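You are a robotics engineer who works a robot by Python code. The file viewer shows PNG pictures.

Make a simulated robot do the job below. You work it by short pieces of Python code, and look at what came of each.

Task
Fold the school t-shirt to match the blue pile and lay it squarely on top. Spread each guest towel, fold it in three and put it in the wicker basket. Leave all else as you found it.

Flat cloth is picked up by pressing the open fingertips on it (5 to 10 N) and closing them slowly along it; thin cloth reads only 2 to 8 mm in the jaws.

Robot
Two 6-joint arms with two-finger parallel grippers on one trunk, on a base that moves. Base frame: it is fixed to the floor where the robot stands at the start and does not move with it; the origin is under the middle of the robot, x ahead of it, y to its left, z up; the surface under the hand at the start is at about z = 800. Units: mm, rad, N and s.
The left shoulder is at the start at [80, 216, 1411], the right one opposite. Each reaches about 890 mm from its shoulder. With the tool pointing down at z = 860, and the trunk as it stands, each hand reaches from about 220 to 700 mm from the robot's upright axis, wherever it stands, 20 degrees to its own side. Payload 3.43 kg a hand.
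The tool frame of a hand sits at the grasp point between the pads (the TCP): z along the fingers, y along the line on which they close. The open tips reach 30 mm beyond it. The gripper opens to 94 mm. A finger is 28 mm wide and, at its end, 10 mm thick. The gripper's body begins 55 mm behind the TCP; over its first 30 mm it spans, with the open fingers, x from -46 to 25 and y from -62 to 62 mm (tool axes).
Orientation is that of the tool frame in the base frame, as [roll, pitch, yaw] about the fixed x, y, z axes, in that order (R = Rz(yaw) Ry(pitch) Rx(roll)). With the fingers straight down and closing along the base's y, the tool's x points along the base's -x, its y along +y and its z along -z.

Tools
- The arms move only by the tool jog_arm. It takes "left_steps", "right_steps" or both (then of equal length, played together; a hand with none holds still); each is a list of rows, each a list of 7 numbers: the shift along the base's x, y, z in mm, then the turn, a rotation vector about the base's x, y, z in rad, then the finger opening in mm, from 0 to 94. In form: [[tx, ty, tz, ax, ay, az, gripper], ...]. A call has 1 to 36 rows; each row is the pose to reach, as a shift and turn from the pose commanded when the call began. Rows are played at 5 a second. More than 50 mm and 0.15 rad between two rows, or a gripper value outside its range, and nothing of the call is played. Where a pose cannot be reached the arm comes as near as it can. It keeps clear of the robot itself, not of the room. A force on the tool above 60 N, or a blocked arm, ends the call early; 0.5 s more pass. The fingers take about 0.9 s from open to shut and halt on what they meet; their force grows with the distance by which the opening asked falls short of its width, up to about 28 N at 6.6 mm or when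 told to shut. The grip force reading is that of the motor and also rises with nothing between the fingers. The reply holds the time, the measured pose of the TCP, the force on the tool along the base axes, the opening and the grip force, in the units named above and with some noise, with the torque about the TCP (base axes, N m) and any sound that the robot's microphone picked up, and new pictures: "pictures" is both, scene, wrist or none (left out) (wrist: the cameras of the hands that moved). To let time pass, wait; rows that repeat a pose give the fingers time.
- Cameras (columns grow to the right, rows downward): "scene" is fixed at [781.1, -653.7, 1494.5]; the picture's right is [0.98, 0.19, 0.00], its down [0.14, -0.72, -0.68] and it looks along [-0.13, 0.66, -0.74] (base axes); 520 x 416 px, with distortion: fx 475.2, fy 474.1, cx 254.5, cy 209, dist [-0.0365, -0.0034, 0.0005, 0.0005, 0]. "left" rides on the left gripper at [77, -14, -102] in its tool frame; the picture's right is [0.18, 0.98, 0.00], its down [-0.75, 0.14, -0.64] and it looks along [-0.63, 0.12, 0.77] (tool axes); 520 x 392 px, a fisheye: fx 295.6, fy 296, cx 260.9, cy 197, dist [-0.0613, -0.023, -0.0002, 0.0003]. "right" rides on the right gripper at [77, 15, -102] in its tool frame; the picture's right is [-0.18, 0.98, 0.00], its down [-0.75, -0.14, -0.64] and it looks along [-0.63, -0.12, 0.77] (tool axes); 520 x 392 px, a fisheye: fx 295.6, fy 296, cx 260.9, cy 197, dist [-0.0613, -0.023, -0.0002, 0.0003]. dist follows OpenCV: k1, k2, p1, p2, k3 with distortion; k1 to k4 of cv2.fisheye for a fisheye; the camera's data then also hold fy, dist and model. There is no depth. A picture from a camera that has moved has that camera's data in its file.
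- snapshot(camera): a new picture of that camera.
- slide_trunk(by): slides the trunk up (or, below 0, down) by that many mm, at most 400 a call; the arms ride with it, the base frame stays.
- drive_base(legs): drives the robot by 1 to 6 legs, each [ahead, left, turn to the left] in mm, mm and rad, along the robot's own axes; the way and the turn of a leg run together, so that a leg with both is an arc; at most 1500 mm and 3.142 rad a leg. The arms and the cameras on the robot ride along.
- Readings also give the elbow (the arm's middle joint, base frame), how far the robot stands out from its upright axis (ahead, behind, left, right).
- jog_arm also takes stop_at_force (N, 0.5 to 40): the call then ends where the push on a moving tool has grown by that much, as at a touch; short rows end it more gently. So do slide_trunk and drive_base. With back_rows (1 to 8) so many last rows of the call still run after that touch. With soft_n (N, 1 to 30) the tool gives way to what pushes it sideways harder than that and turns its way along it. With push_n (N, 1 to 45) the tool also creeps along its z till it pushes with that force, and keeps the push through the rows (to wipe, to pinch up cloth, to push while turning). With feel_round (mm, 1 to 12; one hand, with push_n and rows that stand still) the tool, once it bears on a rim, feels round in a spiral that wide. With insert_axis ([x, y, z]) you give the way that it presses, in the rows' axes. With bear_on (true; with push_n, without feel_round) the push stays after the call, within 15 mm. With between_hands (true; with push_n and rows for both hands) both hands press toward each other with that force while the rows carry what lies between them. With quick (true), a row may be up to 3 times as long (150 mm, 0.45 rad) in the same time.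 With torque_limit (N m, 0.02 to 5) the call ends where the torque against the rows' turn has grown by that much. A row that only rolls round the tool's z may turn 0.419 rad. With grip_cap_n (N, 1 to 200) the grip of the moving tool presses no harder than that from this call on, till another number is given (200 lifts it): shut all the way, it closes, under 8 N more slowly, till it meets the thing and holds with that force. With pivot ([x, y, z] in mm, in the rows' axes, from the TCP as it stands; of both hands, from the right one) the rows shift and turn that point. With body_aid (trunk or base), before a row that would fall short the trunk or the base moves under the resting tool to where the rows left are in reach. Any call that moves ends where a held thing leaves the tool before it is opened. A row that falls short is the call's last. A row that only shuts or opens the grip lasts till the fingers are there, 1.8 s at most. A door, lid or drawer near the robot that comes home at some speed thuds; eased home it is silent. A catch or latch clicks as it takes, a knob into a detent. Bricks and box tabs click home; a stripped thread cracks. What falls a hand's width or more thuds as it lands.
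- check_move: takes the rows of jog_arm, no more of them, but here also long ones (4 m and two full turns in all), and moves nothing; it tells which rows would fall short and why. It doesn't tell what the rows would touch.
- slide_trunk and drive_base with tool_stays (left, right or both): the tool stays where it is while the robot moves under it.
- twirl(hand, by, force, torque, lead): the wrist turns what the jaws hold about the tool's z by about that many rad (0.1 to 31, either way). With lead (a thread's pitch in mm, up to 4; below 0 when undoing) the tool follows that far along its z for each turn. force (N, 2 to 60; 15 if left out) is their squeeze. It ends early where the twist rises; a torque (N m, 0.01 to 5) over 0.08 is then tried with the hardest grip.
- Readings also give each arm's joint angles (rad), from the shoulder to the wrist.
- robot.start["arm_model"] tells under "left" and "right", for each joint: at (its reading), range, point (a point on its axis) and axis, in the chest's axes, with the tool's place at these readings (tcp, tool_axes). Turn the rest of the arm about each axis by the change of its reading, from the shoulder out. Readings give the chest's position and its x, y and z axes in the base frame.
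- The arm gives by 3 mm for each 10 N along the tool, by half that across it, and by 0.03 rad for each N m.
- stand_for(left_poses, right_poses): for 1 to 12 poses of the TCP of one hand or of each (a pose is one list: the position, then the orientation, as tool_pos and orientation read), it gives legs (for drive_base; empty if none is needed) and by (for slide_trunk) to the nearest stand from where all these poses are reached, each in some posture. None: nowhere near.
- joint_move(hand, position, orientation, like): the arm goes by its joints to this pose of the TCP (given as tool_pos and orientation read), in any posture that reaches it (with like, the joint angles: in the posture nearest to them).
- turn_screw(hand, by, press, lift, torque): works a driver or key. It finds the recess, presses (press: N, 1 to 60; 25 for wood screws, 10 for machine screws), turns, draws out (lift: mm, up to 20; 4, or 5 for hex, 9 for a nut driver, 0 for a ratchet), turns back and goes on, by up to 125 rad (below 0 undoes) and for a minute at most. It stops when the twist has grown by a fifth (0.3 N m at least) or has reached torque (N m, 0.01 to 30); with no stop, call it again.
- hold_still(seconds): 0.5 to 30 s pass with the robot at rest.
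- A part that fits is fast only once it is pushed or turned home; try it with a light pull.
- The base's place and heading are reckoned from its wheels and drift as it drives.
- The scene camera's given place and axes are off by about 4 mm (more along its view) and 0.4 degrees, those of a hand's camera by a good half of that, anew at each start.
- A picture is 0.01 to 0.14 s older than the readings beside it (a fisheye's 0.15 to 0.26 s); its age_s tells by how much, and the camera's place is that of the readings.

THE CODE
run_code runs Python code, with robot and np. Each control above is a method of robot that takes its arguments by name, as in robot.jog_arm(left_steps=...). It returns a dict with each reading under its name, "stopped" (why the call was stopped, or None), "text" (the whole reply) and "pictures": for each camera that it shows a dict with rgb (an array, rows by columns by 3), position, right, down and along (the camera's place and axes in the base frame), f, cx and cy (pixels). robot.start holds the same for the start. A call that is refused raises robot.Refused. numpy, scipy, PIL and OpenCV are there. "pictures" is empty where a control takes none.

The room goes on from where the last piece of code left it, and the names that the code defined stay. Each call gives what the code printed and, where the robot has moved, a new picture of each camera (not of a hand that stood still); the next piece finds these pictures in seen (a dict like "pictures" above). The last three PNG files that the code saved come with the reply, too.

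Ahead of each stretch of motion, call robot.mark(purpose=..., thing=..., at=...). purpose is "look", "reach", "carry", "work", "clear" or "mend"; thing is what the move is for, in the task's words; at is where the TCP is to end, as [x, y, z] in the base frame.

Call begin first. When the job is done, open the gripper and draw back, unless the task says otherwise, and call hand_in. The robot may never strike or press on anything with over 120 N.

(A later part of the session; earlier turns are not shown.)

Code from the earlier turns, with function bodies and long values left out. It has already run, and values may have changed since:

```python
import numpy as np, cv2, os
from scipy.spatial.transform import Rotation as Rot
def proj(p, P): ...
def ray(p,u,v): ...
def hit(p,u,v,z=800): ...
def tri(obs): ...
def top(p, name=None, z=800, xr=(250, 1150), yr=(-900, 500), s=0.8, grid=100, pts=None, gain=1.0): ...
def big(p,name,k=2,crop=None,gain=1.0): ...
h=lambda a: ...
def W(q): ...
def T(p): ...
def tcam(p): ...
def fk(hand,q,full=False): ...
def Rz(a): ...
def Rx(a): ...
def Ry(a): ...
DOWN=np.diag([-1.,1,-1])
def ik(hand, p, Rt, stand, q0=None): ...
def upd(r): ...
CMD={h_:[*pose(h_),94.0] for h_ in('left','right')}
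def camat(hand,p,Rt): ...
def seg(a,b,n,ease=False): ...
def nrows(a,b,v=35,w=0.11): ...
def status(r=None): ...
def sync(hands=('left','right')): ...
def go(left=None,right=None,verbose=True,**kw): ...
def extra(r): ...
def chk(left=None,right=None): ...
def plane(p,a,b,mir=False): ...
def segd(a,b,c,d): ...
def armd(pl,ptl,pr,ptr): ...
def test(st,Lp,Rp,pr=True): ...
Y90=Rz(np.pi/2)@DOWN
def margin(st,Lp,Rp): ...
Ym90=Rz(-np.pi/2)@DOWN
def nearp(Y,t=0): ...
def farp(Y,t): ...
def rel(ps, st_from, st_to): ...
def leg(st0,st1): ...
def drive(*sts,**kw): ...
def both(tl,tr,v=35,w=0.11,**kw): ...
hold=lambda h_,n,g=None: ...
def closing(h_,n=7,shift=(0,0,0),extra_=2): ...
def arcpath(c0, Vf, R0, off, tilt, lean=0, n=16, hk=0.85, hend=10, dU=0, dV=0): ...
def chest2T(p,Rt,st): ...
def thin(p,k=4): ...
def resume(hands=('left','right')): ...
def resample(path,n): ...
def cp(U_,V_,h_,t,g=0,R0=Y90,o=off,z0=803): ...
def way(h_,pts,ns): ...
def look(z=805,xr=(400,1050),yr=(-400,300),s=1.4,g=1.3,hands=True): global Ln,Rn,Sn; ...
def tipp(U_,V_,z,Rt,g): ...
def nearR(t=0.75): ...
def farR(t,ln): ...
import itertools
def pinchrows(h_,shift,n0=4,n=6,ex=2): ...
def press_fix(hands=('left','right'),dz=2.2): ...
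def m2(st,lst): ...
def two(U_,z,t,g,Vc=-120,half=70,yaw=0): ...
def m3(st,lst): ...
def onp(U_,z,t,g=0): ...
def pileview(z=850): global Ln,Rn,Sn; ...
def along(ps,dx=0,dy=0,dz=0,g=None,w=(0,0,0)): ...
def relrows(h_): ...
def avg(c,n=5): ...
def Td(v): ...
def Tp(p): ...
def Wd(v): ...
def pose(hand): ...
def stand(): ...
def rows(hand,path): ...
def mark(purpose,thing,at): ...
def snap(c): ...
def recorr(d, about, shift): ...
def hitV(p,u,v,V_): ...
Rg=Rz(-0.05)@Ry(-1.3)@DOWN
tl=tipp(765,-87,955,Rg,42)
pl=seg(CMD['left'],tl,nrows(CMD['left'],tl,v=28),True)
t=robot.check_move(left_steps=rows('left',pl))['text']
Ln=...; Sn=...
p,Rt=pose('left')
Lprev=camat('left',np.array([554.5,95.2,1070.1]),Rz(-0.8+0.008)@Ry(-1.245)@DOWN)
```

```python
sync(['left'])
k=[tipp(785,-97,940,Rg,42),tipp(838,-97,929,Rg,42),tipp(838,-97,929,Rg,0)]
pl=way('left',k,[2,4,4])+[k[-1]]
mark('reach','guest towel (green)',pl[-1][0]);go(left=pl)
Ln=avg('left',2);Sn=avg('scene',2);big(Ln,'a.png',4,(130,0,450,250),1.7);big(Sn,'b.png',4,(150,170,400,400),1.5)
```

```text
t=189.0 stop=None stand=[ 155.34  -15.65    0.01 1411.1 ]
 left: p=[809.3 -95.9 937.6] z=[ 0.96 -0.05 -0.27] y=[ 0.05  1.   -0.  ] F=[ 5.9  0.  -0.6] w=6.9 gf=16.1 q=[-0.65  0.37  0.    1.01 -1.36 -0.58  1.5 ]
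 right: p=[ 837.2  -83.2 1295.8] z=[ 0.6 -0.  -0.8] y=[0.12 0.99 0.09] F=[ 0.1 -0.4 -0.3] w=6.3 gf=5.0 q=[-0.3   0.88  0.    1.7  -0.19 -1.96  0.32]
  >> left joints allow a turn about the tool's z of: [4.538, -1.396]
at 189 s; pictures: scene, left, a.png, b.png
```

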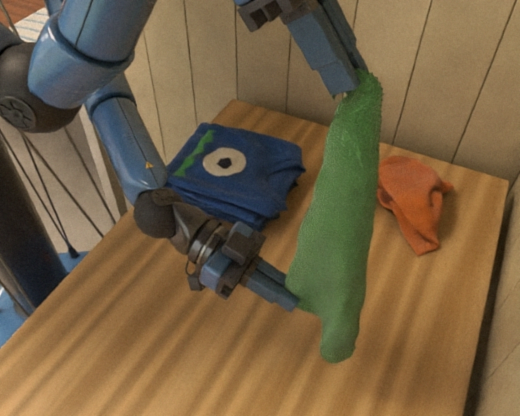

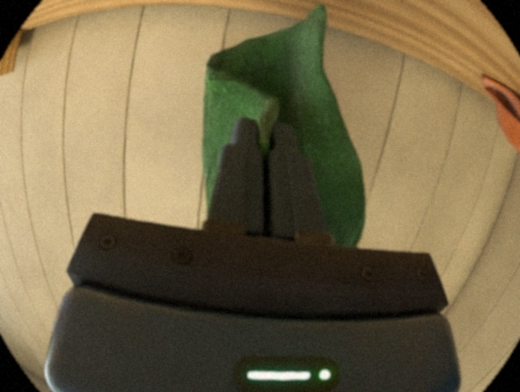

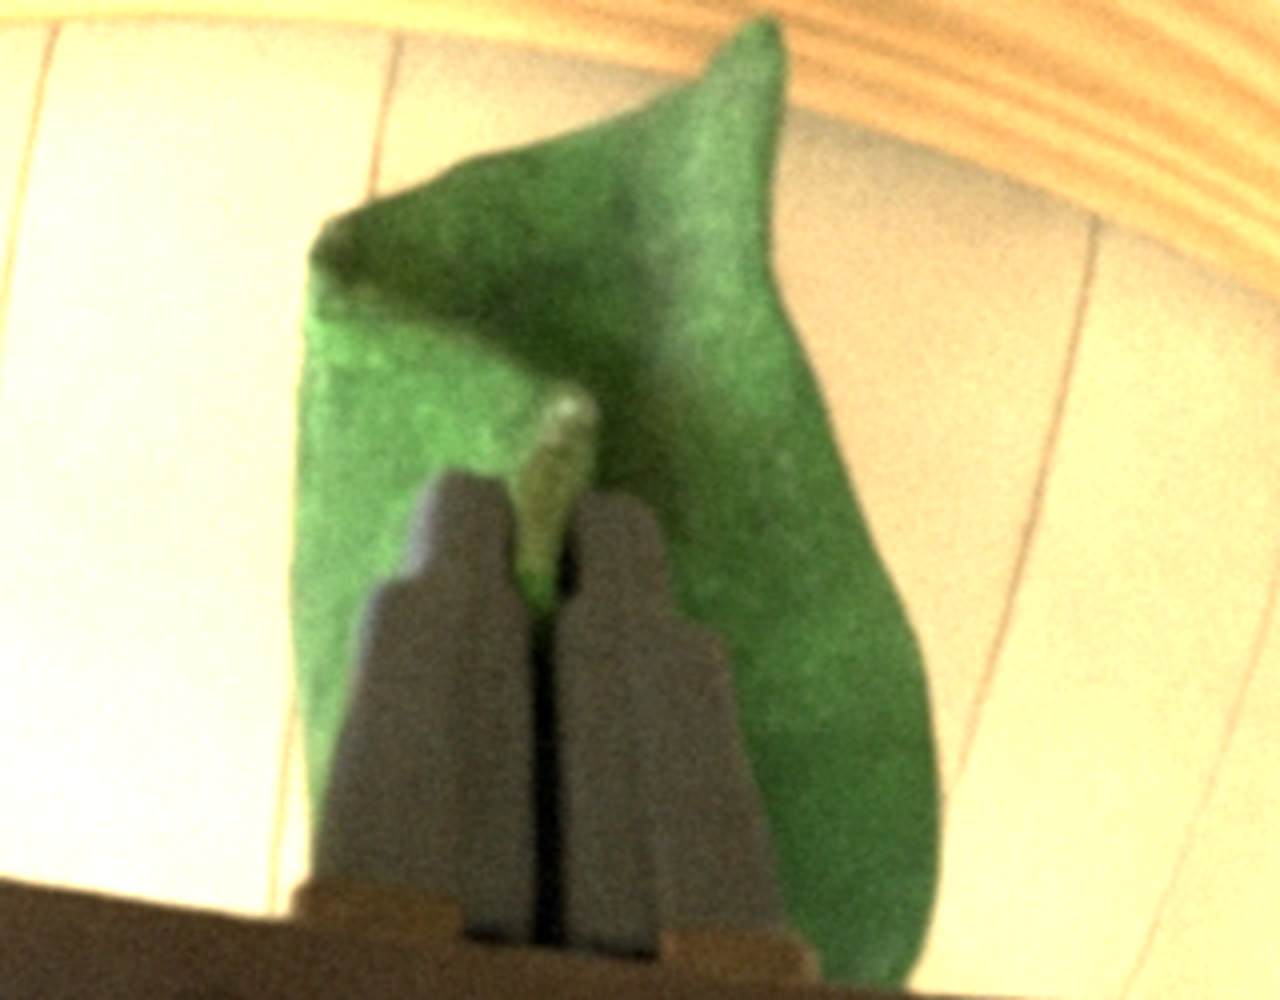

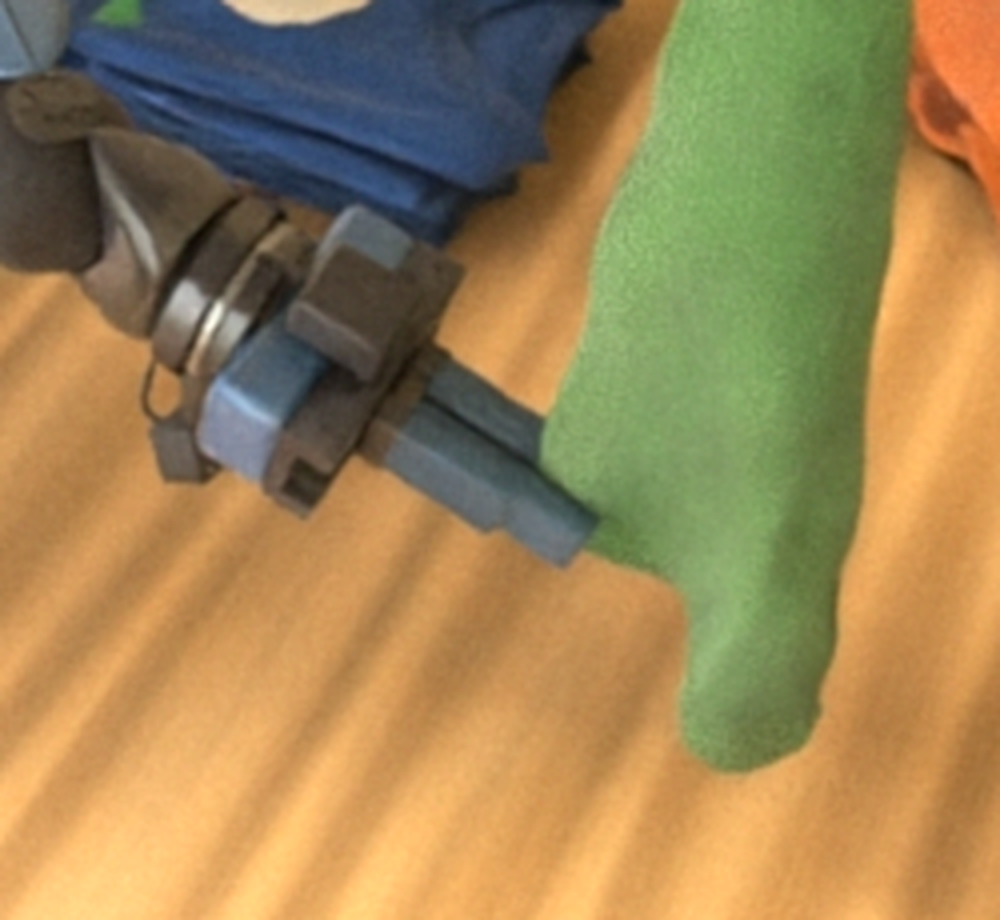

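```python
def latfold(U1,U2,V0,V1,tilt,lean_n=0,lean_f=0):
    sg=np.sign(V1-V0);Vm=(V0+V1)/2;out=[]
    for U_,ln in((U1,lean_n),(U2,lean_f)):
        out.append([tipp(U_,V0,803,DOWN,0),tipp(U_,Vm,895,Rx(-sg*tilt/2)@Ry(-ln)@DOWN,0),tipp(U_,V1,825,Rx(-sg*tilt)@Ry(-ln)@DOWN,0)])
    return out
import time as _t;t0=_t.time()
for tilt in(0.45,):
  for U1 in(455,520):
    near,far=latfold(U1,U1+215,-280,-100,tilt,0.25,0)
    for V_,hd in itertools.product((-460,-420,-380,-340,-300,-260),(0.3,0.45,0.6,0.75,0.9)):
        st=(188,V_,hd,1411);m=margin(st,near,far)
        if m[0]<1:print('R far, to +V',tilt,U1,st,m[1],float(m[2]),float(m[3]))
    near,far=latfold(U1,U1+215,-100,-280,tilt,0.25,0)
    for V_,hd in itertools.product((-580,-540,-500,-460,-420,-380),(0.3,0.45,0.6,0.75,0.9)):
        st=(188,V_,hd,1411);m=margin(st,near,far)
        if m[0]<1:print('R far, to -V',tilt,U1,st,m[1],float(m[2]),float(m[3]))
print(_t.time()-t0)
```

```text
4.975555419921875
at 189 s; pictures: none, as the robot has not moved
```

```python
def edge(M,z,th,t,half=168,g=0,yl=-np.pi/2,yr=np.pi*0.7):
    Rr=Rz(th);c=np.array([M[0],M[1],z]);o=Rr@np.array([0,half,0.])
    return tipp(*(c+o),Rr@Ry(-t)@Rz(yl)@DOWN,g),tipp(*(c-o),Rr@Ry(-t)@Rz(yr)@DOWN,g)
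def laypath(th,Vc=-125,Uc=None):
    d=np.array([np.cos(th),np.sin(th)]);Uc=Uc or 436+125*np.cos(th)+188*np.sin(th);M1=np.array([Uc,Vc])+105*d
    return [edge(M1-265*d,1045,th,0.55),edge(M1-130*d,945,th,0.3),edge(M1,825,th,0.05)]
for th in(0.7,0.85,1.0,1.15):
    k=laypath(th);out=[]
    for V_,hd,cz in itertools.product((-560,-500,-440,-380,-320,-260),(0.2,0.4,0.6,0.8,1.0),(1411,)):
        st=(188,V_,hd,cz);m=margin(st,[x[0] for x in k[::-1]],[x[1] for x in k[::-1]])
        if m[0]<12:out.append((V_,hd,m[0],m[1],float(m[2]),float(m[3])))
    print(th,out)
```

```text
0.7 [(-440, 0.6, 5.1, 336, 0.65, 0.3), (-380, 0.4, 10.5, 335, 0.46, 0.3), (-320, 1.0, 9.4, 322, 0.41, 0.3)]
0.85 [(-440, 0.8, 0.0, 315, 0.08, 0.42), (-380, 0.6, 4.8, 291, -0.0, 0.31), (-380, 0.8, 10.9, 265, 0.0, 0.78), (-380, 1.0, 9.8, 322, 0.5, 0.3), (-320, 0.4, 6.8, 326, 0.39, 0.3)]
1.0 [(-440, 0.8, 11.3, 325, 0.63, 0.3), (-440, 1.0, 10.2, 322, 0.67, 0.3)]
1.15 [(-260, 0.4, 7.3, 293, 0.32, 0.3)]
at 189 s; pictures: none, as the robot has not moved
```

```python
status()
```

```text
t=189.0 stop=None stand=[ 155.34  -15.65    0.01 1411.1 ]
 left: p=[809.3 -95.9 937.6] z=[ 0.96 -0.05 -0.27] y=[ 0.05  1.   -0.  ] F=[ 5.9  0.  -0.6] w=6.9 gf=16.1 q=[-0.65  0.37  0.    1.01 -1.36 -0.58  1.5 ]
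 right: p=[ 837.2  -83.2 1295.8] z=[ 0.6 -0.  -0.8] y=[0.12 0.99 0.09] F=[ 0.1 -0.4 -0.3] w=6.3 gf=5.0 q=[-0.3   0.88  0.    1.7  -0.19 -1.96  0.32]
at 189 s; pictures: none, as the robot has not moved
```

```python
S=avg('scene',3); big(S,'s.png',2)
Lc=snap('left'); big(Lc,'l.png',1.6)
Rc=snap('right'); big(Rc,'r.png',1.6)
import dis
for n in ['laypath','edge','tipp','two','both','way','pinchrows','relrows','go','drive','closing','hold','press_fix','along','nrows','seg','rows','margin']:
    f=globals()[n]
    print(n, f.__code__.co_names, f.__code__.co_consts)
```

```text
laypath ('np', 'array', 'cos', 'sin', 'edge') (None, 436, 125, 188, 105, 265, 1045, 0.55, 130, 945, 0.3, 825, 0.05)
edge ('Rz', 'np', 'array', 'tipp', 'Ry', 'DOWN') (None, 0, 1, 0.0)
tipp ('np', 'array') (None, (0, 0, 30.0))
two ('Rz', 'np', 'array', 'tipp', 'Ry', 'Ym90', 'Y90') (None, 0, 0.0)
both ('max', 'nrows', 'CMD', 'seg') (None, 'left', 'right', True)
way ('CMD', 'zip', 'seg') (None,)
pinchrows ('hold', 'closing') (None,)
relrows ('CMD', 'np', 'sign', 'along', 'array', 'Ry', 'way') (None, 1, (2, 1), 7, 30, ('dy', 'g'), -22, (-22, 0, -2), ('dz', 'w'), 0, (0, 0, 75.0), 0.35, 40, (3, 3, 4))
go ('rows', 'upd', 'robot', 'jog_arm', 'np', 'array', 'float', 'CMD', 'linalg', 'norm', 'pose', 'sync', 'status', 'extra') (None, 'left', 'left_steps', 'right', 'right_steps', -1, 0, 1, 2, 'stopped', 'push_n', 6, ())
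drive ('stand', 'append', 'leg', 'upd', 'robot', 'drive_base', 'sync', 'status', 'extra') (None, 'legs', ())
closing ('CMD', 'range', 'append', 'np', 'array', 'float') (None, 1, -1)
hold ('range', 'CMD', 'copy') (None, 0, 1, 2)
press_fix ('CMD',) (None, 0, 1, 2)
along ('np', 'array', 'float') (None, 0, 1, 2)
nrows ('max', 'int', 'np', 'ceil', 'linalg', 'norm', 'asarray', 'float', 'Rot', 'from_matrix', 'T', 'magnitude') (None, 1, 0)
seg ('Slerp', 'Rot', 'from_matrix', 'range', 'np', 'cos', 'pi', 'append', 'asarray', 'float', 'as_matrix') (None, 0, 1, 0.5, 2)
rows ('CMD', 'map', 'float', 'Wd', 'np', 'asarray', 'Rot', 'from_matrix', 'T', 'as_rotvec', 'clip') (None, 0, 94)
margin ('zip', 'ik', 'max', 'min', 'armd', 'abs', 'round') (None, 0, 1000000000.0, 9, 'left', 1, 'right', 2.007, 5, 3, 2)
at 190 s; pictures: s.png, l.png, r.png
```

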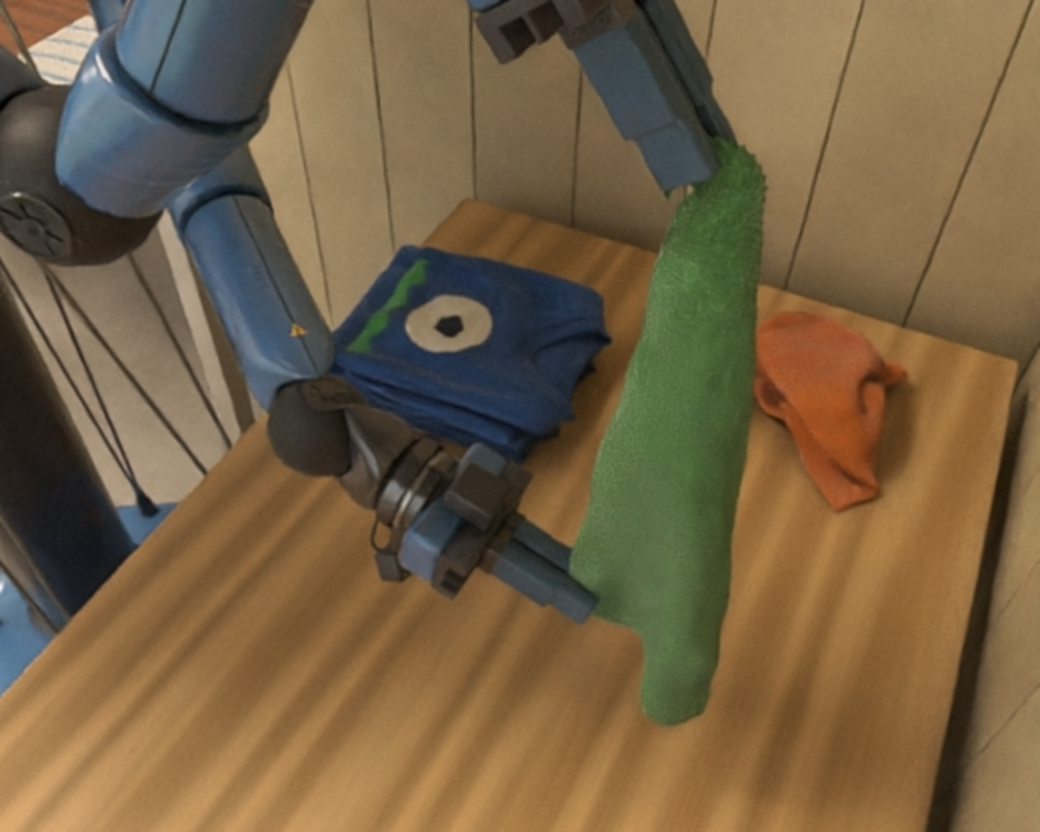

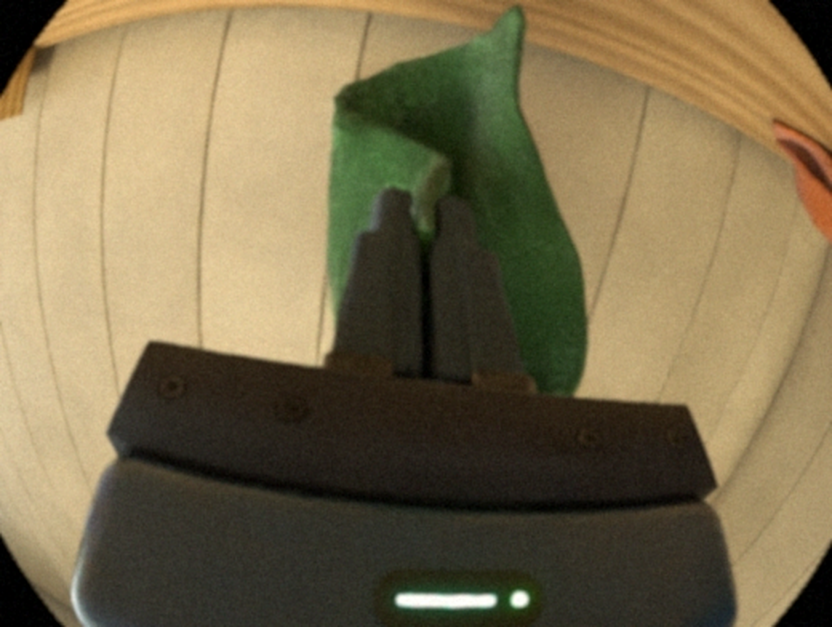

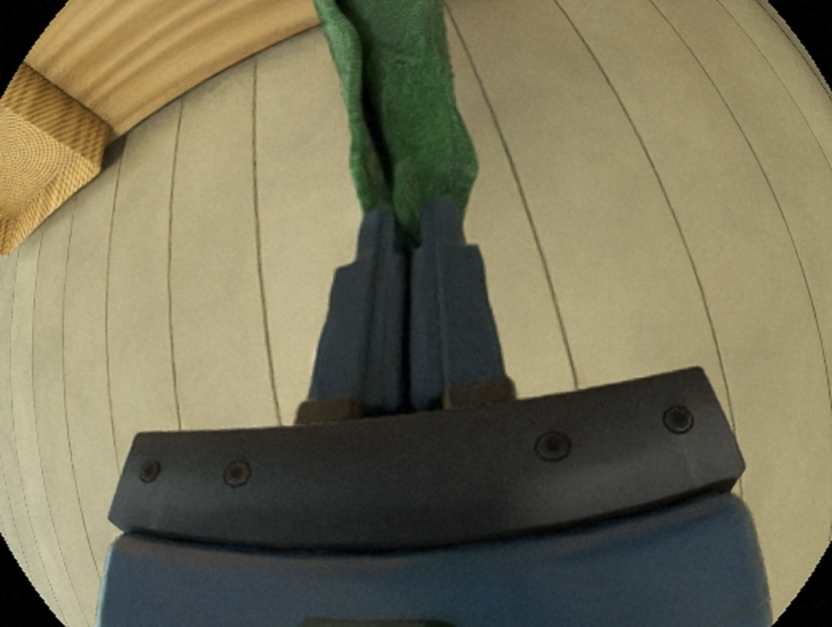

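```python
import time
for th in (0.85,1.2):
    lp=laypath(th)
    print(th,[ (np.round(a[0]),np.round(b[0])) for a,b in lp] if len(lp[0])==2 else lp)
print(robot.start['arm_model']['left'].keys() if isinstance(robot.start['arm_model']['left'],dict) else type(robot.start['arm_model']['left']))
am=robot.start['arm_model']['left']
print(am)
```

```text
0.85 [(array([ 418., -146., 1071.]), array([ 670., -368., 1071.])), (array([511., -40., 974.]), array([ 764., -261.,  974.])), (array([602.,  64., 855.]), array([ 854., -158.,  855.]))]
1.2 [(array([ 436., -228., 1071.]), array([ 749., -350., 1071.])), (array([488., -96., 974.]), array([ 801., -217.,  974.])), (array([537.,  32., 855.]), array([851., -89., 855.]))]
dict_keys(['at', 'range', 'point', 'axis', 'slides', 'tcp', 'tool_axes'])
{'at': [0.03176, 0.29496, 0.0, 1.71723, 0.0, -2.00975, -0.03089], 'range': [[-0.95, 1.8675], [-1.15192, 2.16421], [0.0, 0.0], [0.3, 2.56563], [-2.86234, 2.86234], [-2.00713, 2.00713], [-3.00197, 3.00197]], 'point': [[79.6, 215.6, 102.1], [79.6, 215.6, 0.2], [111.2, 216.6, -103.8], [220.4, 220.1, -335.8], [328.0, 223.5, -325.8], [523.2, 229.7, -233.5], [523.4, 229.7, -303.5]], 'axis': [[-0.0003, 0.0, 1.0], [0.0317, -0.9995, 0.0], [0.0, 0.0, 0.0], [0.0317, -0.9995, 0.0], [-0.9036, -0.0287, -0.4275], [0.0317, -0.9995, 0.0001], [-0.0027, 0.0, 1.0]], 'slides': [False, False, False, False, False, False, False], 'tcp': [523.7, 229.7, -438.5], 'tool_axes': [[-1.0, -0.0008, -0.0027], [-0.0008, 1.0, 0.0], [0.0027, 0.0, -1.0]]}
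at 190 s; pictures: none, as the robot has not moved
```

```python
def foldposes(th,C,far_t=0.12):
    ph=th-np.pi/2
    a=np.array([np.cos(ph),np.sin(ph)]); l=np.array([-np.sin(ph),np.cos(ph)])
    Lp=[];Rp=[]
    for s_,z,t in ((-160,803,0),(-60,915,-0.15),(50,825,-0.3),(160,803,far_t),(60,915,0.4),(-50,830,0.3)):
        M=np.array(C)+a*s_
        pl=M+l*95; pr=M-l*95
        Lp.append(tipp(pl[0],pl[1],z,Rz(ph)@Ry(-t)@Ym90,0)); Rp.append(tipp(pr[0],pr[1],z,Rz(ph)@Ry(-t)@Y90,0))
    return Lp,Rp
t0=time.time()
Lp,Rp=foldposes(1.2,(655,-125))
print(margin((190,50,-0.37,1411),Lp,Rp),time.time()-t0)
for th in (0.85,1.0,1.2,1.57):
    for Vc in (-125,-200):
        Uc=432+188*np.sin(th)+125*abs(np.cos(th))
        Lp,Rp=foldposes(th,(Uc,Vc))
        res=[]
        for z in (1411,1300):
            for hd in (th-np.pi/2,(th-np.pi/2)*0.6):
                for V_ in sorted(set([min(110,Vc+(Uc-190)*np.tan(-hd)*k) for k in (0.7,1.0)])):
                    m=margin((190,V_,hd,z),Lp,Rp)
                    res.append((m[0],round(V_),round(hd,2),z,m[1:]))
        res.sort(key=lambda r:r[0])
        print(th,Vc,round(Uc),res[:3],round(time.time()-t0))
        if time.time()-t0>100: break
```

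```text
(19.4, 190, np.float64(-0.0), np.float64(1.79)) 0.052324533462524414
0.85 -125 656 [(15.3, 90, -0.43, 1411, (190, np.float64(-0.0), np.float64(1.63))), (19.7, 25, -0.43, 1411, (186, np.float64(-0.0), np.float64(1.76))), (21.8, 110, -0.72, 1411, (190, np.float64(-0.0), np.float64(1.54)))] 0
0.85 -200 656 [(12.1, 110, -0.72, 1411, (190, np.float64(-0.0), np.float64(1.46))), (15.3, 15, -0.43, 1411, (190, np.float64(-0.0), np.float64(1.63))), (16.1, 86, -0.72, 1411, (190, np.float64(-0.0), np.float64(1.49)))] 1
1.0 -125 658 [(17.8, 42, -0.34, 1411, (190, np.float64(-0.0), np.float64(1.72))), (18.4, 110, -0.57, 1411, (190, np.float64(-0.0), np.float64(1.63))), (21.0, 85, -0.57, 1411, (190, np.float64(-0.0), np.float64(1.64)))] 1
1.0 -200 658 [(7.2, 100, -0.57, 1411, (190, np.float64(-0.0), np.float64(1.56))), (17.8, -33, -0.34, 1411, (190, np.float64(-0.0), np.float64(1.72))), (21.0, 10, -0.57, 1411, (190, np.float64(-0.0), np.float64(1.64)))] 2
1.2 -125 653 [(19.1, 55, -0.37, 1411, (190, np.float64(-0.0), np.float64(1.8))), (21.3, -20, -0.22, 1411, (190, np.float64(-0.0), np.float64(1.83))), (23.3, -52, -0.22, 1411, (190, np.float64(-0.0), np.float64(1.87)))] 2
1.2 -200 653 [(19.1, -20, -0.37, 1411, (190, np.float64(-0.0), np.float64(1.8))), (21.3, -95, -0.22, 1411, (190, np.float64(-0.0), np.float64(1.83))), (23.3, -127, -0.22, 1411, (190, np.float64(-0.0), np.float64(1.87)))] 2
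1.57 -125 620 [(24.0, -125, -0.0, 1411, (190, np.float64(-0.0), np.float64(1.98))), (24.0, -125, -0.0, 1411, (190, np.float64(-0.0), np.float64(1.98))), (24.0, -125, -0.0, 1411, (190, np.float64(-0.0), np.float64(1.98)))] 3
1.57 -200 620 [(24.0, -200, -0.0, 1411, (190, np.float64(-0.0), np.float64(1.98))), (24.0, -200, -0.0, 1411, (190, np.float64(-0.0), np.float64(1.98))), (24.0, -200, -0.0, 1411, (190, np.float64(-0.0), np.float64(1.98)))] 3
at 190 s; pictures: none, as the robot has not moved
```

```python
def foldposes(th,C,far_t=0.12):
    ph=th-np.pi/2
    a=np.array([np.cos(ph),np.sin(ph)]); l=np.array([-np.sin(ph),np.cos(ph)])
    Lp=[];Rp=[]
    for s_,z,t in ((-160,803,0),(-60,915,0.0),(50,825,-0.15),(160,803,far_t),(60,915,0.3),(-50,830,0.3)):
        M=np.array(C)+a*s_
        pl=M+l*95; pr=M-l*95
        Lp.append(tipp(pl[0],pl[1],z,Rz(ph)@Ry(-t)@Ym90,0)); Rp.append(tipp(pr[0],pr[1],z,Rz(ph)@Ry(-t)@Y90,0))
    return Lp,Rp
def perr(st,Lp,Rp):
    return [margin(st,[a],[b])[0] for a,b in zip(Lp,Rp)]
for th in (0.85,1.0,1.2,1.57):
    for Vc in (-125,-200):
        Uc=432+188*np.sin(th)+125*abs(np.cos(th))
        Lp,Rp=foldposes(th,(Uc,Vc))
        res=[]
        for z in (1460,1411,1350):
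            for hd in (th-np.pi/2,(th-np.pi/2)*0.6):
                for V_ in sorted(set([min(110,Vc+(Uc-190)*np.tan(-hd)*k) for k in (0.7,1.0)])):
                    m=margin((190,V_,hd,z),Lp,Rp)
                    res.append((m[0],round(V_),round(hd,2),z))
        res.sort(key=lambda r:r[0])
        b=res[0]
        print('fold',th,Vc,round(Uc),res[:3],perr((190,b[1],b[2],b[3]),Lp,Rp))
for th in (0.85,1.0,1.1,1.2,1.35,1.57):
    lp=laypath(th); Lp=[a for a,b in lp]; Rp=[b for a,b in lp]
    res=[]
    for z in (1411,1330,1250):
        for hd in (0.5,0.65,0.8,0.95,1.1):
            for V_ in (-300,-360,-420,-480,-540):
                m=margin((190,V_,hd,z),Lp,Rp)
                res.append((m[0]+max(0,125-m[1]),V_,hd,z,m[1],float(m[2])))
    res.sort(key=lambda r:r[0])
    print('lay',th,res[:3])
```

```text
fold 0.85 -125 656 [(0.0, 25, -0.43, 1411), (5.9, 90, -0.43, 1460), (10.2, 110, -0.72, 1460)] [0.0, 0.0, 0.0, 0.0, 0.0, 0.0]
fold 0.85 -200 656 [(0.0, -50, -0.43, 1411), (5.2, 110, -0.72, 1411), (5.9, 15, -0.43, 1460)] [0.0, 0.0, 0.0, 0.0, 0.0, 0.0]
fold 1.0 -125 658 [(0.0, -8, -0.34, 1411), (10.4, 42, -0.34, 1411), (14.2, 85, -0.57, 1411)] [0.0, 0.0, 0.0, 0.0, 0.0, 0.0]
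fold 1.0 -200 658 [(0.0, -83, -0.34, 1411), (10.4, -33, -0.34, 1411), (13.3, 100, -0.57, 1460)] [0.0, 0.0, 0.0, 0.0, 0.0, 0.0]
fold 1.2 -125 653 [(0.0, 55, -0.37, 1411), (0.0, -52, -0.22, 1411), (0.0, -20, -0.22, 1411)] [0.0, 0.0, 0.0, 0.0, 0.0, 0.0]
fold 1.2 -200 653 [(0.0, -20, -0.37, 1411), (0.0, -127, -0.22, 1411), (0.0, -95, -0.22, 1411)] [0.0, 0.0, 0.0, 0.0, 0.0, 0.0]
fold 1.57 -125 620 [(0.0, -125, -0.0, 1460), (0.0, -125, -0.0, 1460), (0.0, -125, -0.0, 1460)] [0.0, 0.0, 0.0, 0.0, 0.0, 0.0]
fold 1.57 -200 620 [(0.0, -200, -0.0, 1460), (0.0, -200, -0.0, 1460), (0.0, -200, -0.0, 1460)] [0.0, 0.0, 0.0, 0.0, 0.0, 0.0]
lay 0.85 [(0.4, -420, 0.8, 1411, 295, 0.05), (7.8, -420, 0.65, 1411, 317, 0.03), (10.6, -420, 0.5, 1411, 310, 0.02)]
lay 1.0 [(8.3, -480, 1.1, 1411, 252, 0.09), (12.8, -420, 0.65, 1411, 273, -0.0), (15.3, -420, 0.8, 1411, 262, -0.0)]
lay 1.1 [(6.7, -480, 0.8, 1411, 267, -0.0), (8.3, -480, 0.95, 1411, 250, -0.0), (10.9, -480, 0.65, 1411, 290, -0.0)]
lay 1.2 [(5.2, -540, 0.8, 1411, 283, -0.0), (8.4, -540, 1.1, 1411, 245, 0.04), (9.1, -540, 0.65, 1411, 296, -0.0)]
lay 1.35 [(19.1, -540, 0.95, 1411, 232, -0.0), (22.2, -540, 0.8, 1411, 241, -0.0), (27.5, -540, 0.65, 1411, 260, -0.0)]
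lay 1.57 [(51.5, -540, 0.8, 1411, 208, -0.0), (55.7, -540, 0.65, 1411, 211, -0.0), (60.0, -540, 0.95, 1411, 220, -0.0)]
at 190 s; pictures: none, as the robot has not moved
```

```python
sync()
TH=0.85; STL=(188,-430,0.8,1411)
d=np.array([np.cos(TH),np.sin(TH)])
Cg=np.array([660,-130.]); Ef=Cg+d*108   # tips sit ~17 mm inside the far edge
def laypath2():
    return [edge(Ef-d*235,1085,TH,0.72),edge(Ef-d*180,1010,TH,0.5),edge(Ef-d*95,915,TH,0.28),edge(Ef-d*25,840,TH,0.1),edge(Ef,815,TH,0.05)]
lp=laypath2()
for a,b in lp: print(np.round(a[0]),np.round(b[0]),margin(STL,[a],[b]))
st0=stand()
a0=rel(lp[0][0],STL,st0); b0=rel(lp[0][1],STL,st0)
print(np.round(a0[0]),np.round(b0[0]))
def tip(ps): return np.asarray(ps[0])+ps[1][:,2]*30
from scipy.spatial.transform import Slerp
def opening(n=24,bulge=10):
    L0=CMD['left'];R0=CMD['right']
    tl0,tr0,tl1,tr1=tip(L0),tip(R0),tip(a0),tip(b0)
    M0,M1=(tl0+tr0)/2,(tl1+tr1)/2
    e0,e1=(tl0-tr0),(tl1-tr1); l0,l1=np.linalg.norm(e0),np.linalg.norm(e1); e0/=l0;e1/=l1
    om=np.arccos(e0@e1)
    sl=Slerp([0,1],Rot.from_matrix([L0[1],a0[1]])); sr=Slerp([0,1],Rot.from_matrix([R0[1],b0[1]]))
    pl=[];pr=[]
    for i in range(1,n+1):
        u=i/n; u=0.5*u+0.5*(0.5-0.5*np.cos(np.pi*u))
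        e=(np.sin((1-u)*om)*e0+np.sin(u*om)*e1)/np.sin(om); ln=l0+(l1-l0)*u-25*np.sin(np.pi*u)
        M=M0+(M1-M0)*u+np.array([0,0,bulge*np.sin(np.pi*u)])
        Rl=sl(u).as_matrix();Rr=sr(u).as_matrix()
        pl.append([M+e*ln/2-Rl[:,2]*30,Rl,0]);pr.append([M-e*ln/2-Rr[:,2]*30,Rr,0])
    return pl,pr
pl,pr=opening(24,45)
print(robot.check_move(left_steps=rows('left',pl),right_steps=rows('right',pr))['text'])
for i in range(0,24,3): print(i,np.round(tip(pl[i])),np.round(tip(pr[i])),margin(st0,[pl[i]],[pr[i]]))
print(CMD['left'][2],CMD['right'][2])
```

```text
[ 437. -129. 1108.] [ 689. -351. 1108.] (6.0, 298, np.float64(0.14), np.float64(2.46))
[ 477.  -84. 1036.] [ 729. -306. 1036.] (0.0, 321, np.float64(0.2), np.float64(2.18))
[537. -16. 944.] [ 789. -237.  944.] (0.0, 326, np.float64(0.35), np.float64(1.64))
[587.  41. 870.] [ 839. -181.  870.] (0.0, 330, np.float64(0.57), np.float64(0.94))
[604.  61. 845.] [ 857. -161.  845.] (0.0, 331, np.float64(0.8), np.float64(0.37))
[ 544.   17. 1108.] [ 563. -318. 1108.]
right hand would fall short: row 3, 4, 5, 6, 7, 8, 9, 10, 11, 12, 13, 14, 15, 16, 17, 18, 19, 20, 21, 22, 23, 24 (row 3: joint 5 at its end (1 is at the shoulder); short by 8.0 mm and 0.035 rad; the last pose is in reach with the trunk moved by 50.0 mm; with body_aid the robot looks for a place from which the rows are in reach)
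0 [832. -93. 933.] [ 849.  -91. 1274.] (0.0, 219, np.float64(0.02), np.float64(1.08))
3 [805. -73. 951.] [ 825. -122. 1279.] (11.2, 205, np.float64(-0.0), np.float64(1.35))
6 [769. -49. 976.] [ 791. -160. 1280.] (25.7, 194, np.float64(-0.0), np.float64(1.64))
9 [ 727.  -25. 1006.] [ 751. -202. 1268.] (34.1, 222, np.float64(-0.0), np.float64(1.91))
12 [ 683.   -5. 1033.] [ 707. -241. 1240.] (31.9, 263, np.float64(-0.0), np.float64(2.12))
15 [ 641.    9. 1053.] [ 664. -274. 1197.] (18.4, 293, np.float64(-0.0), np.float64(2.28))
18 [ 605.   17. 1068.] [ 627. -297. 1149.] (5.8, 311, np.float64(0.0), np.float64(2.39))
21 [ 577.   19. 1080.] [ 597. -312. 1106.] (8.5, 306, np.float64(0.16), np.float64(2.44))
0 0.0
at 190 s; pictures: scene
```

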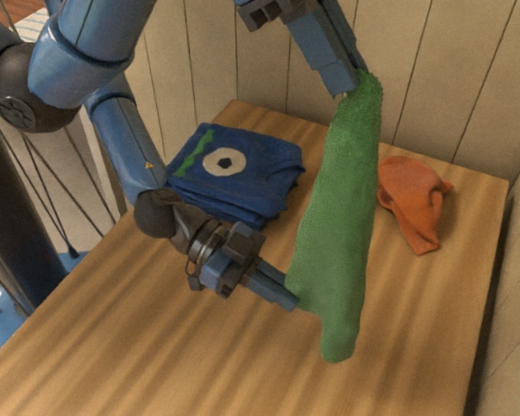

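```python
STL=(188,-440,0.8,1411)
def laypath2():
    return [edge(Ef-d*235,1075,TH,0.72),edge(Ef-d*185,1010,TH,0.5),edge(Ef-d*100,915,TH,0.28),edge(Ef-d*28,840,TH,0.14),edge(Ef,815,TH,0.1)]
lp=laypath2()
for a,b in lp: print(np.round(a[0]),np.round(b[0]),margin(STL,[a],[b]))
a0=rel(lp[0][0],STL,st0); b0=rel(lp[0][1],STL,st0)
def opening(n=24,bulge=10,lean=0.3,out=40):
    L0=CMD['left'];R0=CMD['right']
    tl0,tr0,tl1,tr1=tip(L0),tip(R0),tip(a0),tip(b0)
    M0,M1=(tl0+tr0)/2,(tl1+tr1)/2
    e0,e1=(tl0-tr0),(tl1-tr1); l0,l1=np.linalg.norm(e0),np.linalg.norm(e1); e0/=l0;e1/=l1
    om=np.arccos(e0@e1)
    sl=Slerp([0,1],Rot.from_matrix([L0[1],a0[1]])); sr=Slerp([0,1],Rot.from_matrix([R0[1],b0[1]]))
    pl=[];pr=[]
    for i in range(1,n+1):
        u=i/n; u=0.6*u+0.4*(0.5-0.5*np.cos(np.pi*u)); s_=np.sin(np.pi*u)
        e=(np.sin((1-u)*om)*e0+np.sin(u*om)*e1)/np.sin(om); ln=l0+(l1-l0)*u-25*s_
        M=M0+(M1-M0)*u+np.array([out*s_,0,bulge*s_])
        Rl=sl(u).as_matrix();Rr=Ry(-lean*s_)@sr(u).as_matrix()
        pl.append([M+e*ln/2-Rl[:,2]*30,Rl,0]);pr.append([M-e*ln/2-Rr[:,2]*30,Rr,0])
    return pl,pr
pl,pr=opening(24,35,0.22,50)
print(robot.check_move(left_steps=rows('left',pl),right_steps=rows('right',pr))['text'])
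for i in list(range(0,24,3))+[23]: print(i,np.round(tip(pl[i])),np.round(tip(pr[i])),margin(st0,[pl[i]],[pr[i]]))
print(robot.start['text'][-900:])
```

```text
[ 437. -129. 1098.] [ 689. -351. 1098.] (0.0, 309, np.float64(0.19), np.float64(2.45))
[ 473.  -88. 1036.] [ 726. -310. 1036.] (0.0, 323, np.float64(0.2), np.float64(2.18))
[534. -19. 944.] [ 786. -241.  944.] (0.0, 328, np.float64(0.35), np.float64(1.65))
[584.  38. 870.] [ 836. -184.  870.] (0.0, 330, np.float64(0.6), np.float64(0.98))
[603.  60. 845.] [ 856. -162.  845.] (0.0, 332, np.float64(0.81), np.float64(0.5))
every row is in reach
0 [835. -92. 933.] [ 853.  -92. 1273.] (0.0, 218, np.float64(0.04), np.float64(1.07))
3 [822. -70. 947.] [ 842. -124. 1275.] (0.0, 212, np.float64(0.06), np.float64(1.29))
6 [804. -46. 969.] [ 826. -161. 1270.] (0.0, 216, np.float64(0.11), np.float64(1.52))
9 [776. -22. 993.] [ 800. -200. 1254.] (0.0, 243, np.float64(0.16), np.float64(1.75))
12 [ 737.   -2. 1017.] [ 761. -237. 1225.] (0.0, 274, np.float64(0.2), np.float64(1.96))
15 [ 689.   13. 1037.] [ 712. -267. 1185.] (0.0, 299, np.float64(0.22), np.float64(2.14))
18 [ 639.   22. 1054.] [ 660. -290. 1140.] (0.0, 313, np.float64(0.25), np.float64(2.29))
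21 [ 595.   25. 1068.] [ 614. -305. 1098.] (0.0, 316, np.float64(0.28), np.float64(2.4))
23 [ 571.   25. 1075.] [ 590. -310. 1075.] (0.0, 309, np.float64(0.19), np.float64(2.45))
time_s: 0.0
left_tool_pos: [524.2, 229.7, 972.1]
left_orientation: [-3.142, 0.002, -3.142]
left_ft_force: [0.0, 0.0, 0.0]
left_wrist_torque: [0.0, 0.0, 0.0]
left_gripper_width: 94.0
left_grip_force: 0.0
left_joint angles: [0.031, 0.295, 0.0, 1.717, 0.0, -2.011, -0.031]
left_elbow: [221.0, 220.0, 1075.0]
right_tool_pos: [604.1, -259.4, 934.7]
right_orientation: [3.14, 0.002, -3.14]
right_ft_force: [0.0, 0.0, 0.0]
right_wrist_torque: [0.0, 0.0, 0.0]
right_gripper_width: 94.0
right_grip_force: 0.0
right_joint angles: [0.084, 0.503, 0.0, 1.274, 0.002, -1.775, -0.084]
right_elbow: [286.0, -233.0, 1111.0]
trunk travel left (down, up): [-743.0, 97.0]
robot x, y, heading: [-0.9, 0.3, -0.005]
stands out: [650.0, 330.0, 300.0, 320.0]
chest position: [0.4, -0.0, 1411.1]
chest axes: [[1.0, 0.0, -0.0003], [0.0, 1.0, 0.0], [0.0003, 0.0, 1.0]]
at 190 s; pictures: scene
```

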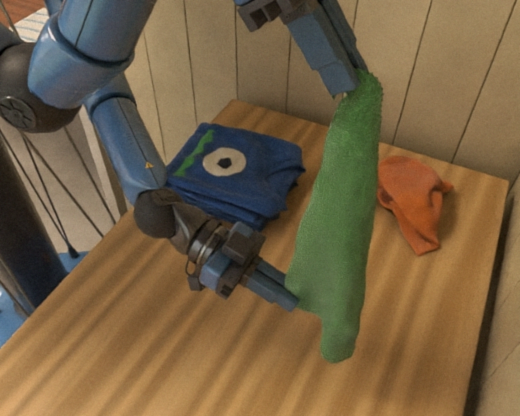

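```python
mark('work','green guest towel: open it out between both hands',pl[-1][0])
r=go(pl,pr)
S=snap('scene'); big(S,'s.png',2)
Lc=snap('left'); big(Lc,'l.png',1.6)
Rc=snap('right'); big(Rc,'r.png',1.6)
```

```text
t=195.0 stop=None stand=[ 155.34  -15.65    0.01 1411.1 ]
 left: p=[ 551.4   25.  1096.7] z=[ 0.66  0.03 -0.75] y=[0.75 0.04 0.66] F=[ 3.  -1.1 -0.1] w=6.0 gf=13.5 q=[-0.78 -0.08  0.    2.45 -0.53 -1.81 -1.01]
 right: p=[ 570.4 -310.8 1097.4] z=[ 0.65  0.04 -0.75] y=[-0.58 -0.62 -0.53] F=[ 1.1 -0.3 -0.6] w=6.3 gf=5.0 q=[ 0.41 -0.18  0.    2.56  0.3  -1.71 -2.51]
  >> left joints allow a turn about the tool's z of: [1.92, -4.014]
  >> right joints allow a turn about the tool's z of: [5.411, -0.349]
at 196 s; pictures: scene, right, left, s.png, l.png, r.png
```

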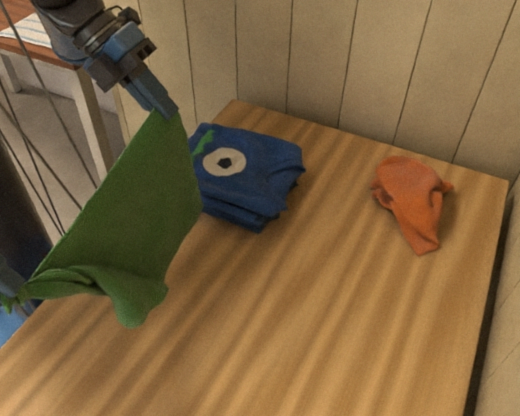

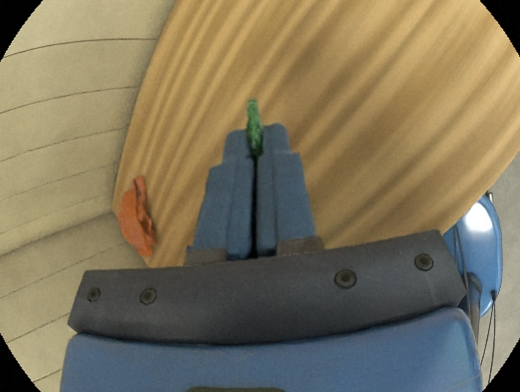

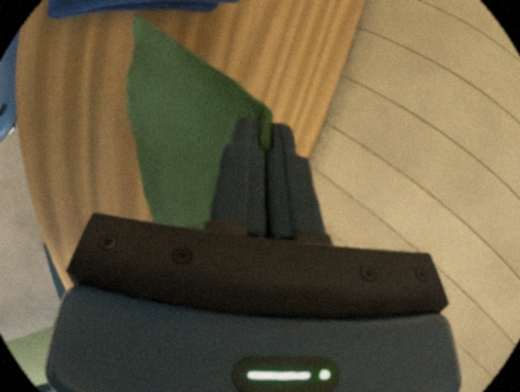

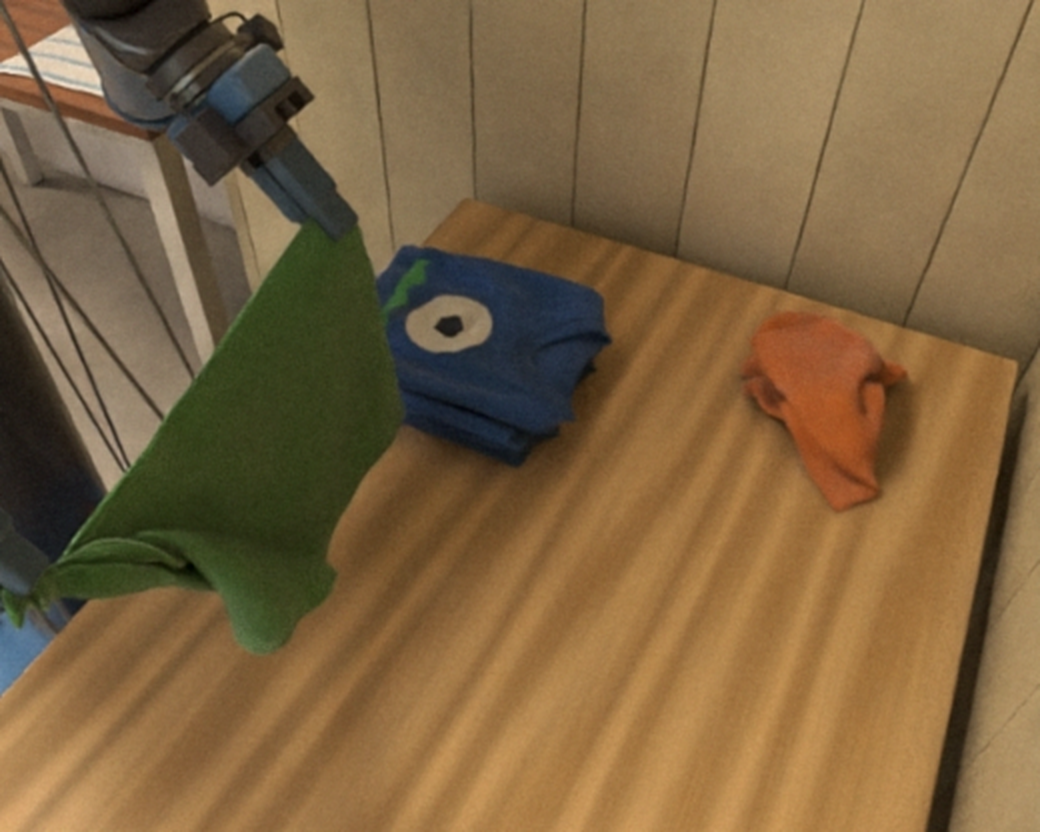

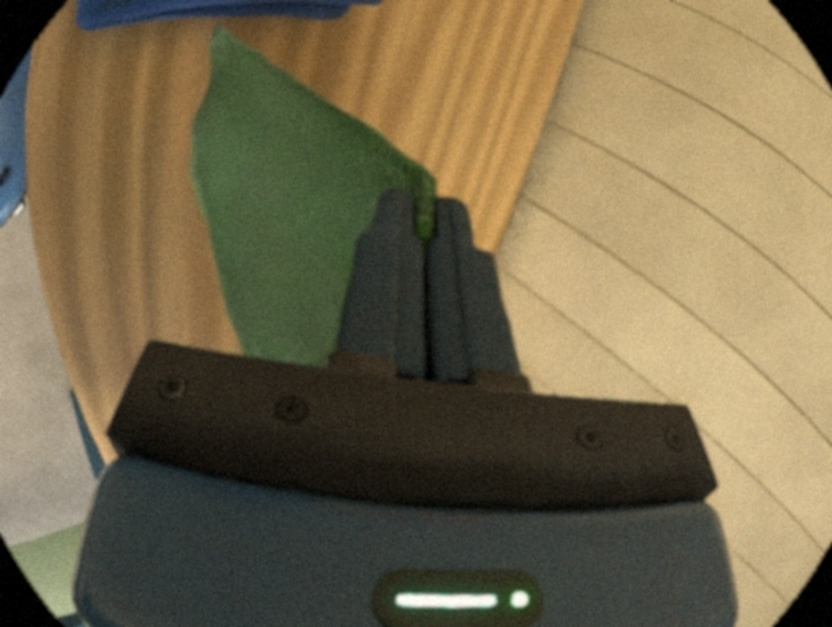

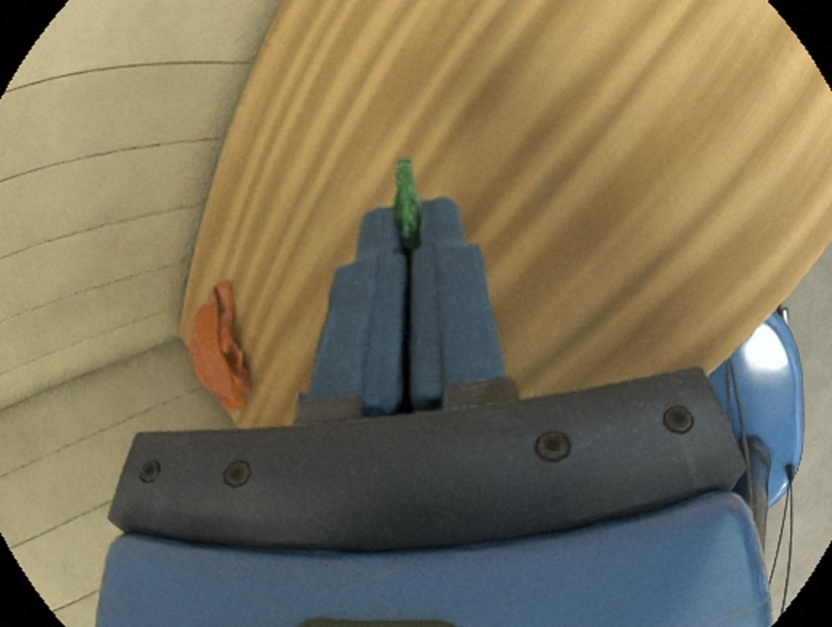

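```python
S=avg('scene',6); big(S,'s.png',4,crop=(0,90,240,340),gain=1.5)
for P in [(590,-310,1075),(590,-310,950),(590,-310,845),(571,25,845),(580,-140,845),(571,25,1075)]:
    print(P,np.round(proj(S,np.array(P,float))))
```

```text
(590, -310, 1075) [  5. 307.   1.]
(590, -310, 950) [ 45. 360.   1.]
(590, -310, 845) [ 70. 394.   1.]
(571, 25, 845) [188. 225.   1.]
(580, -140, 845) [138. 297.   1.]
(571, 25, 1075) [172. 121.   1.]
at 197 s; pictures: s.png
```

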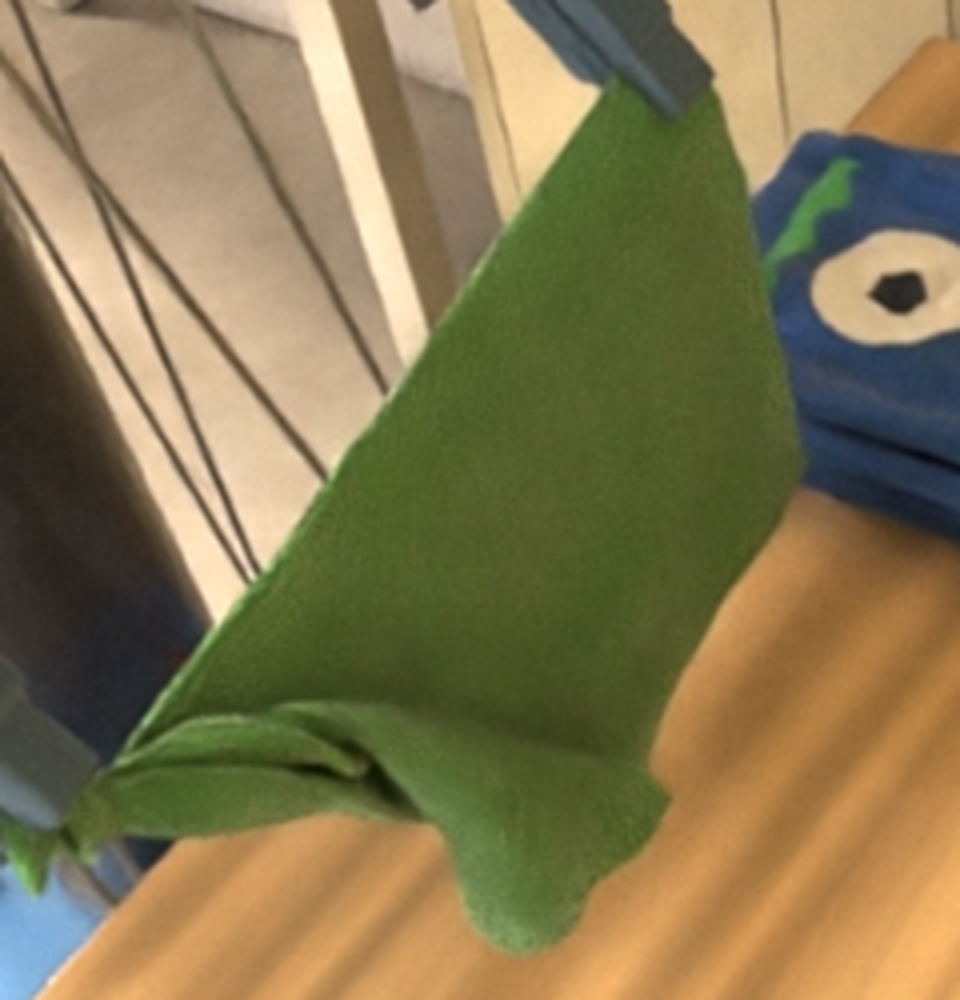

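```python
YR=-3.0
def laypath2():
    k=dict(yr=YR)
    return [edge(Ef-d*235,1075,TH,0.72,**k),edge(Ef-d*185,1010,TH,0.5,**k),edge(Ef-d*100,915,TH,0.28,**k),edge(Ef-d*28,840,TH,0.14,**k),edge(Ef,815,TH,0.1,**k)]
lp=laypath2()
for a,b in lp: print(margin(STL,[a],[b]))
tot=YR-0.7*np.pi
n=14
R0=CMD['right']; L0=CMD['left']
pr=[[R0[0].copy(),R0[1]@Rz(-tot*i/n),0] for i in range(1,n+1)]
pl=[[L0[0]+np.array([0,-22*np.sin(np.pi*i/n)-4*i/n,0]),L0[1],0] for i in range(1,n+1)]
rr=rows('right',pr); print(np.round(np.array(rr)[:,3:6],2))
print(np.round(pr[-1][1]-rel(lp[0][1],STL,stand())[1],3))
print(robot.check_move(left_steps=rows('left',pl),right_steps=rr)['text'])
```

```text
(0.0, 309, np.float64(0.19), np.float64(2.45))
(0.0, 323, np.float64(0.2), np.float64(2.18))
(0.0, 328, np.float64(0.35), np.float64(1.65))
(0.0, 330, np.float64(0.6), np.float64(0.98))
(0.0, 332, np.float64(0.81), np.float64(0.5))
[[ 0.24 -0.05 -0.28]
 [ 0.48 -0.09 -0.56]
 [ 0.72 -0.14 -0.84]
 [ 0.96 -0.19 -1.12]
 [ 1.2  -0.23 -1.4 ]
 [ 1.44 -0.28 -1.68]
 [ 1.68 -0.33 -1.95]
 [ 1.92 -0.37 -2.23]
 [-1.9   0.37  2.21]
 [-1.66  0.32  1.93]
 [-1.42  0.28  1.65]
 [-1.18  0.23  1.37]
 [-0.94  0.18  1.09]
 [-0.7   0.14  0.82]]
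[[-0.  0. -0.]
 [ 0.  0.  0.]
 [-0.  0.  0.]]
right hand would fall short: row 9, 10, 11, 12, 13, 14 (row 9: joint 3, 6 at its end (1 is at the shoulder); short by 1.0 mm and 2.426 rad; another posture of the arm reaches the last pose; with body_aid the robot looks for a place from which the rows are in reach)
at 197 s; pictures: scene
```

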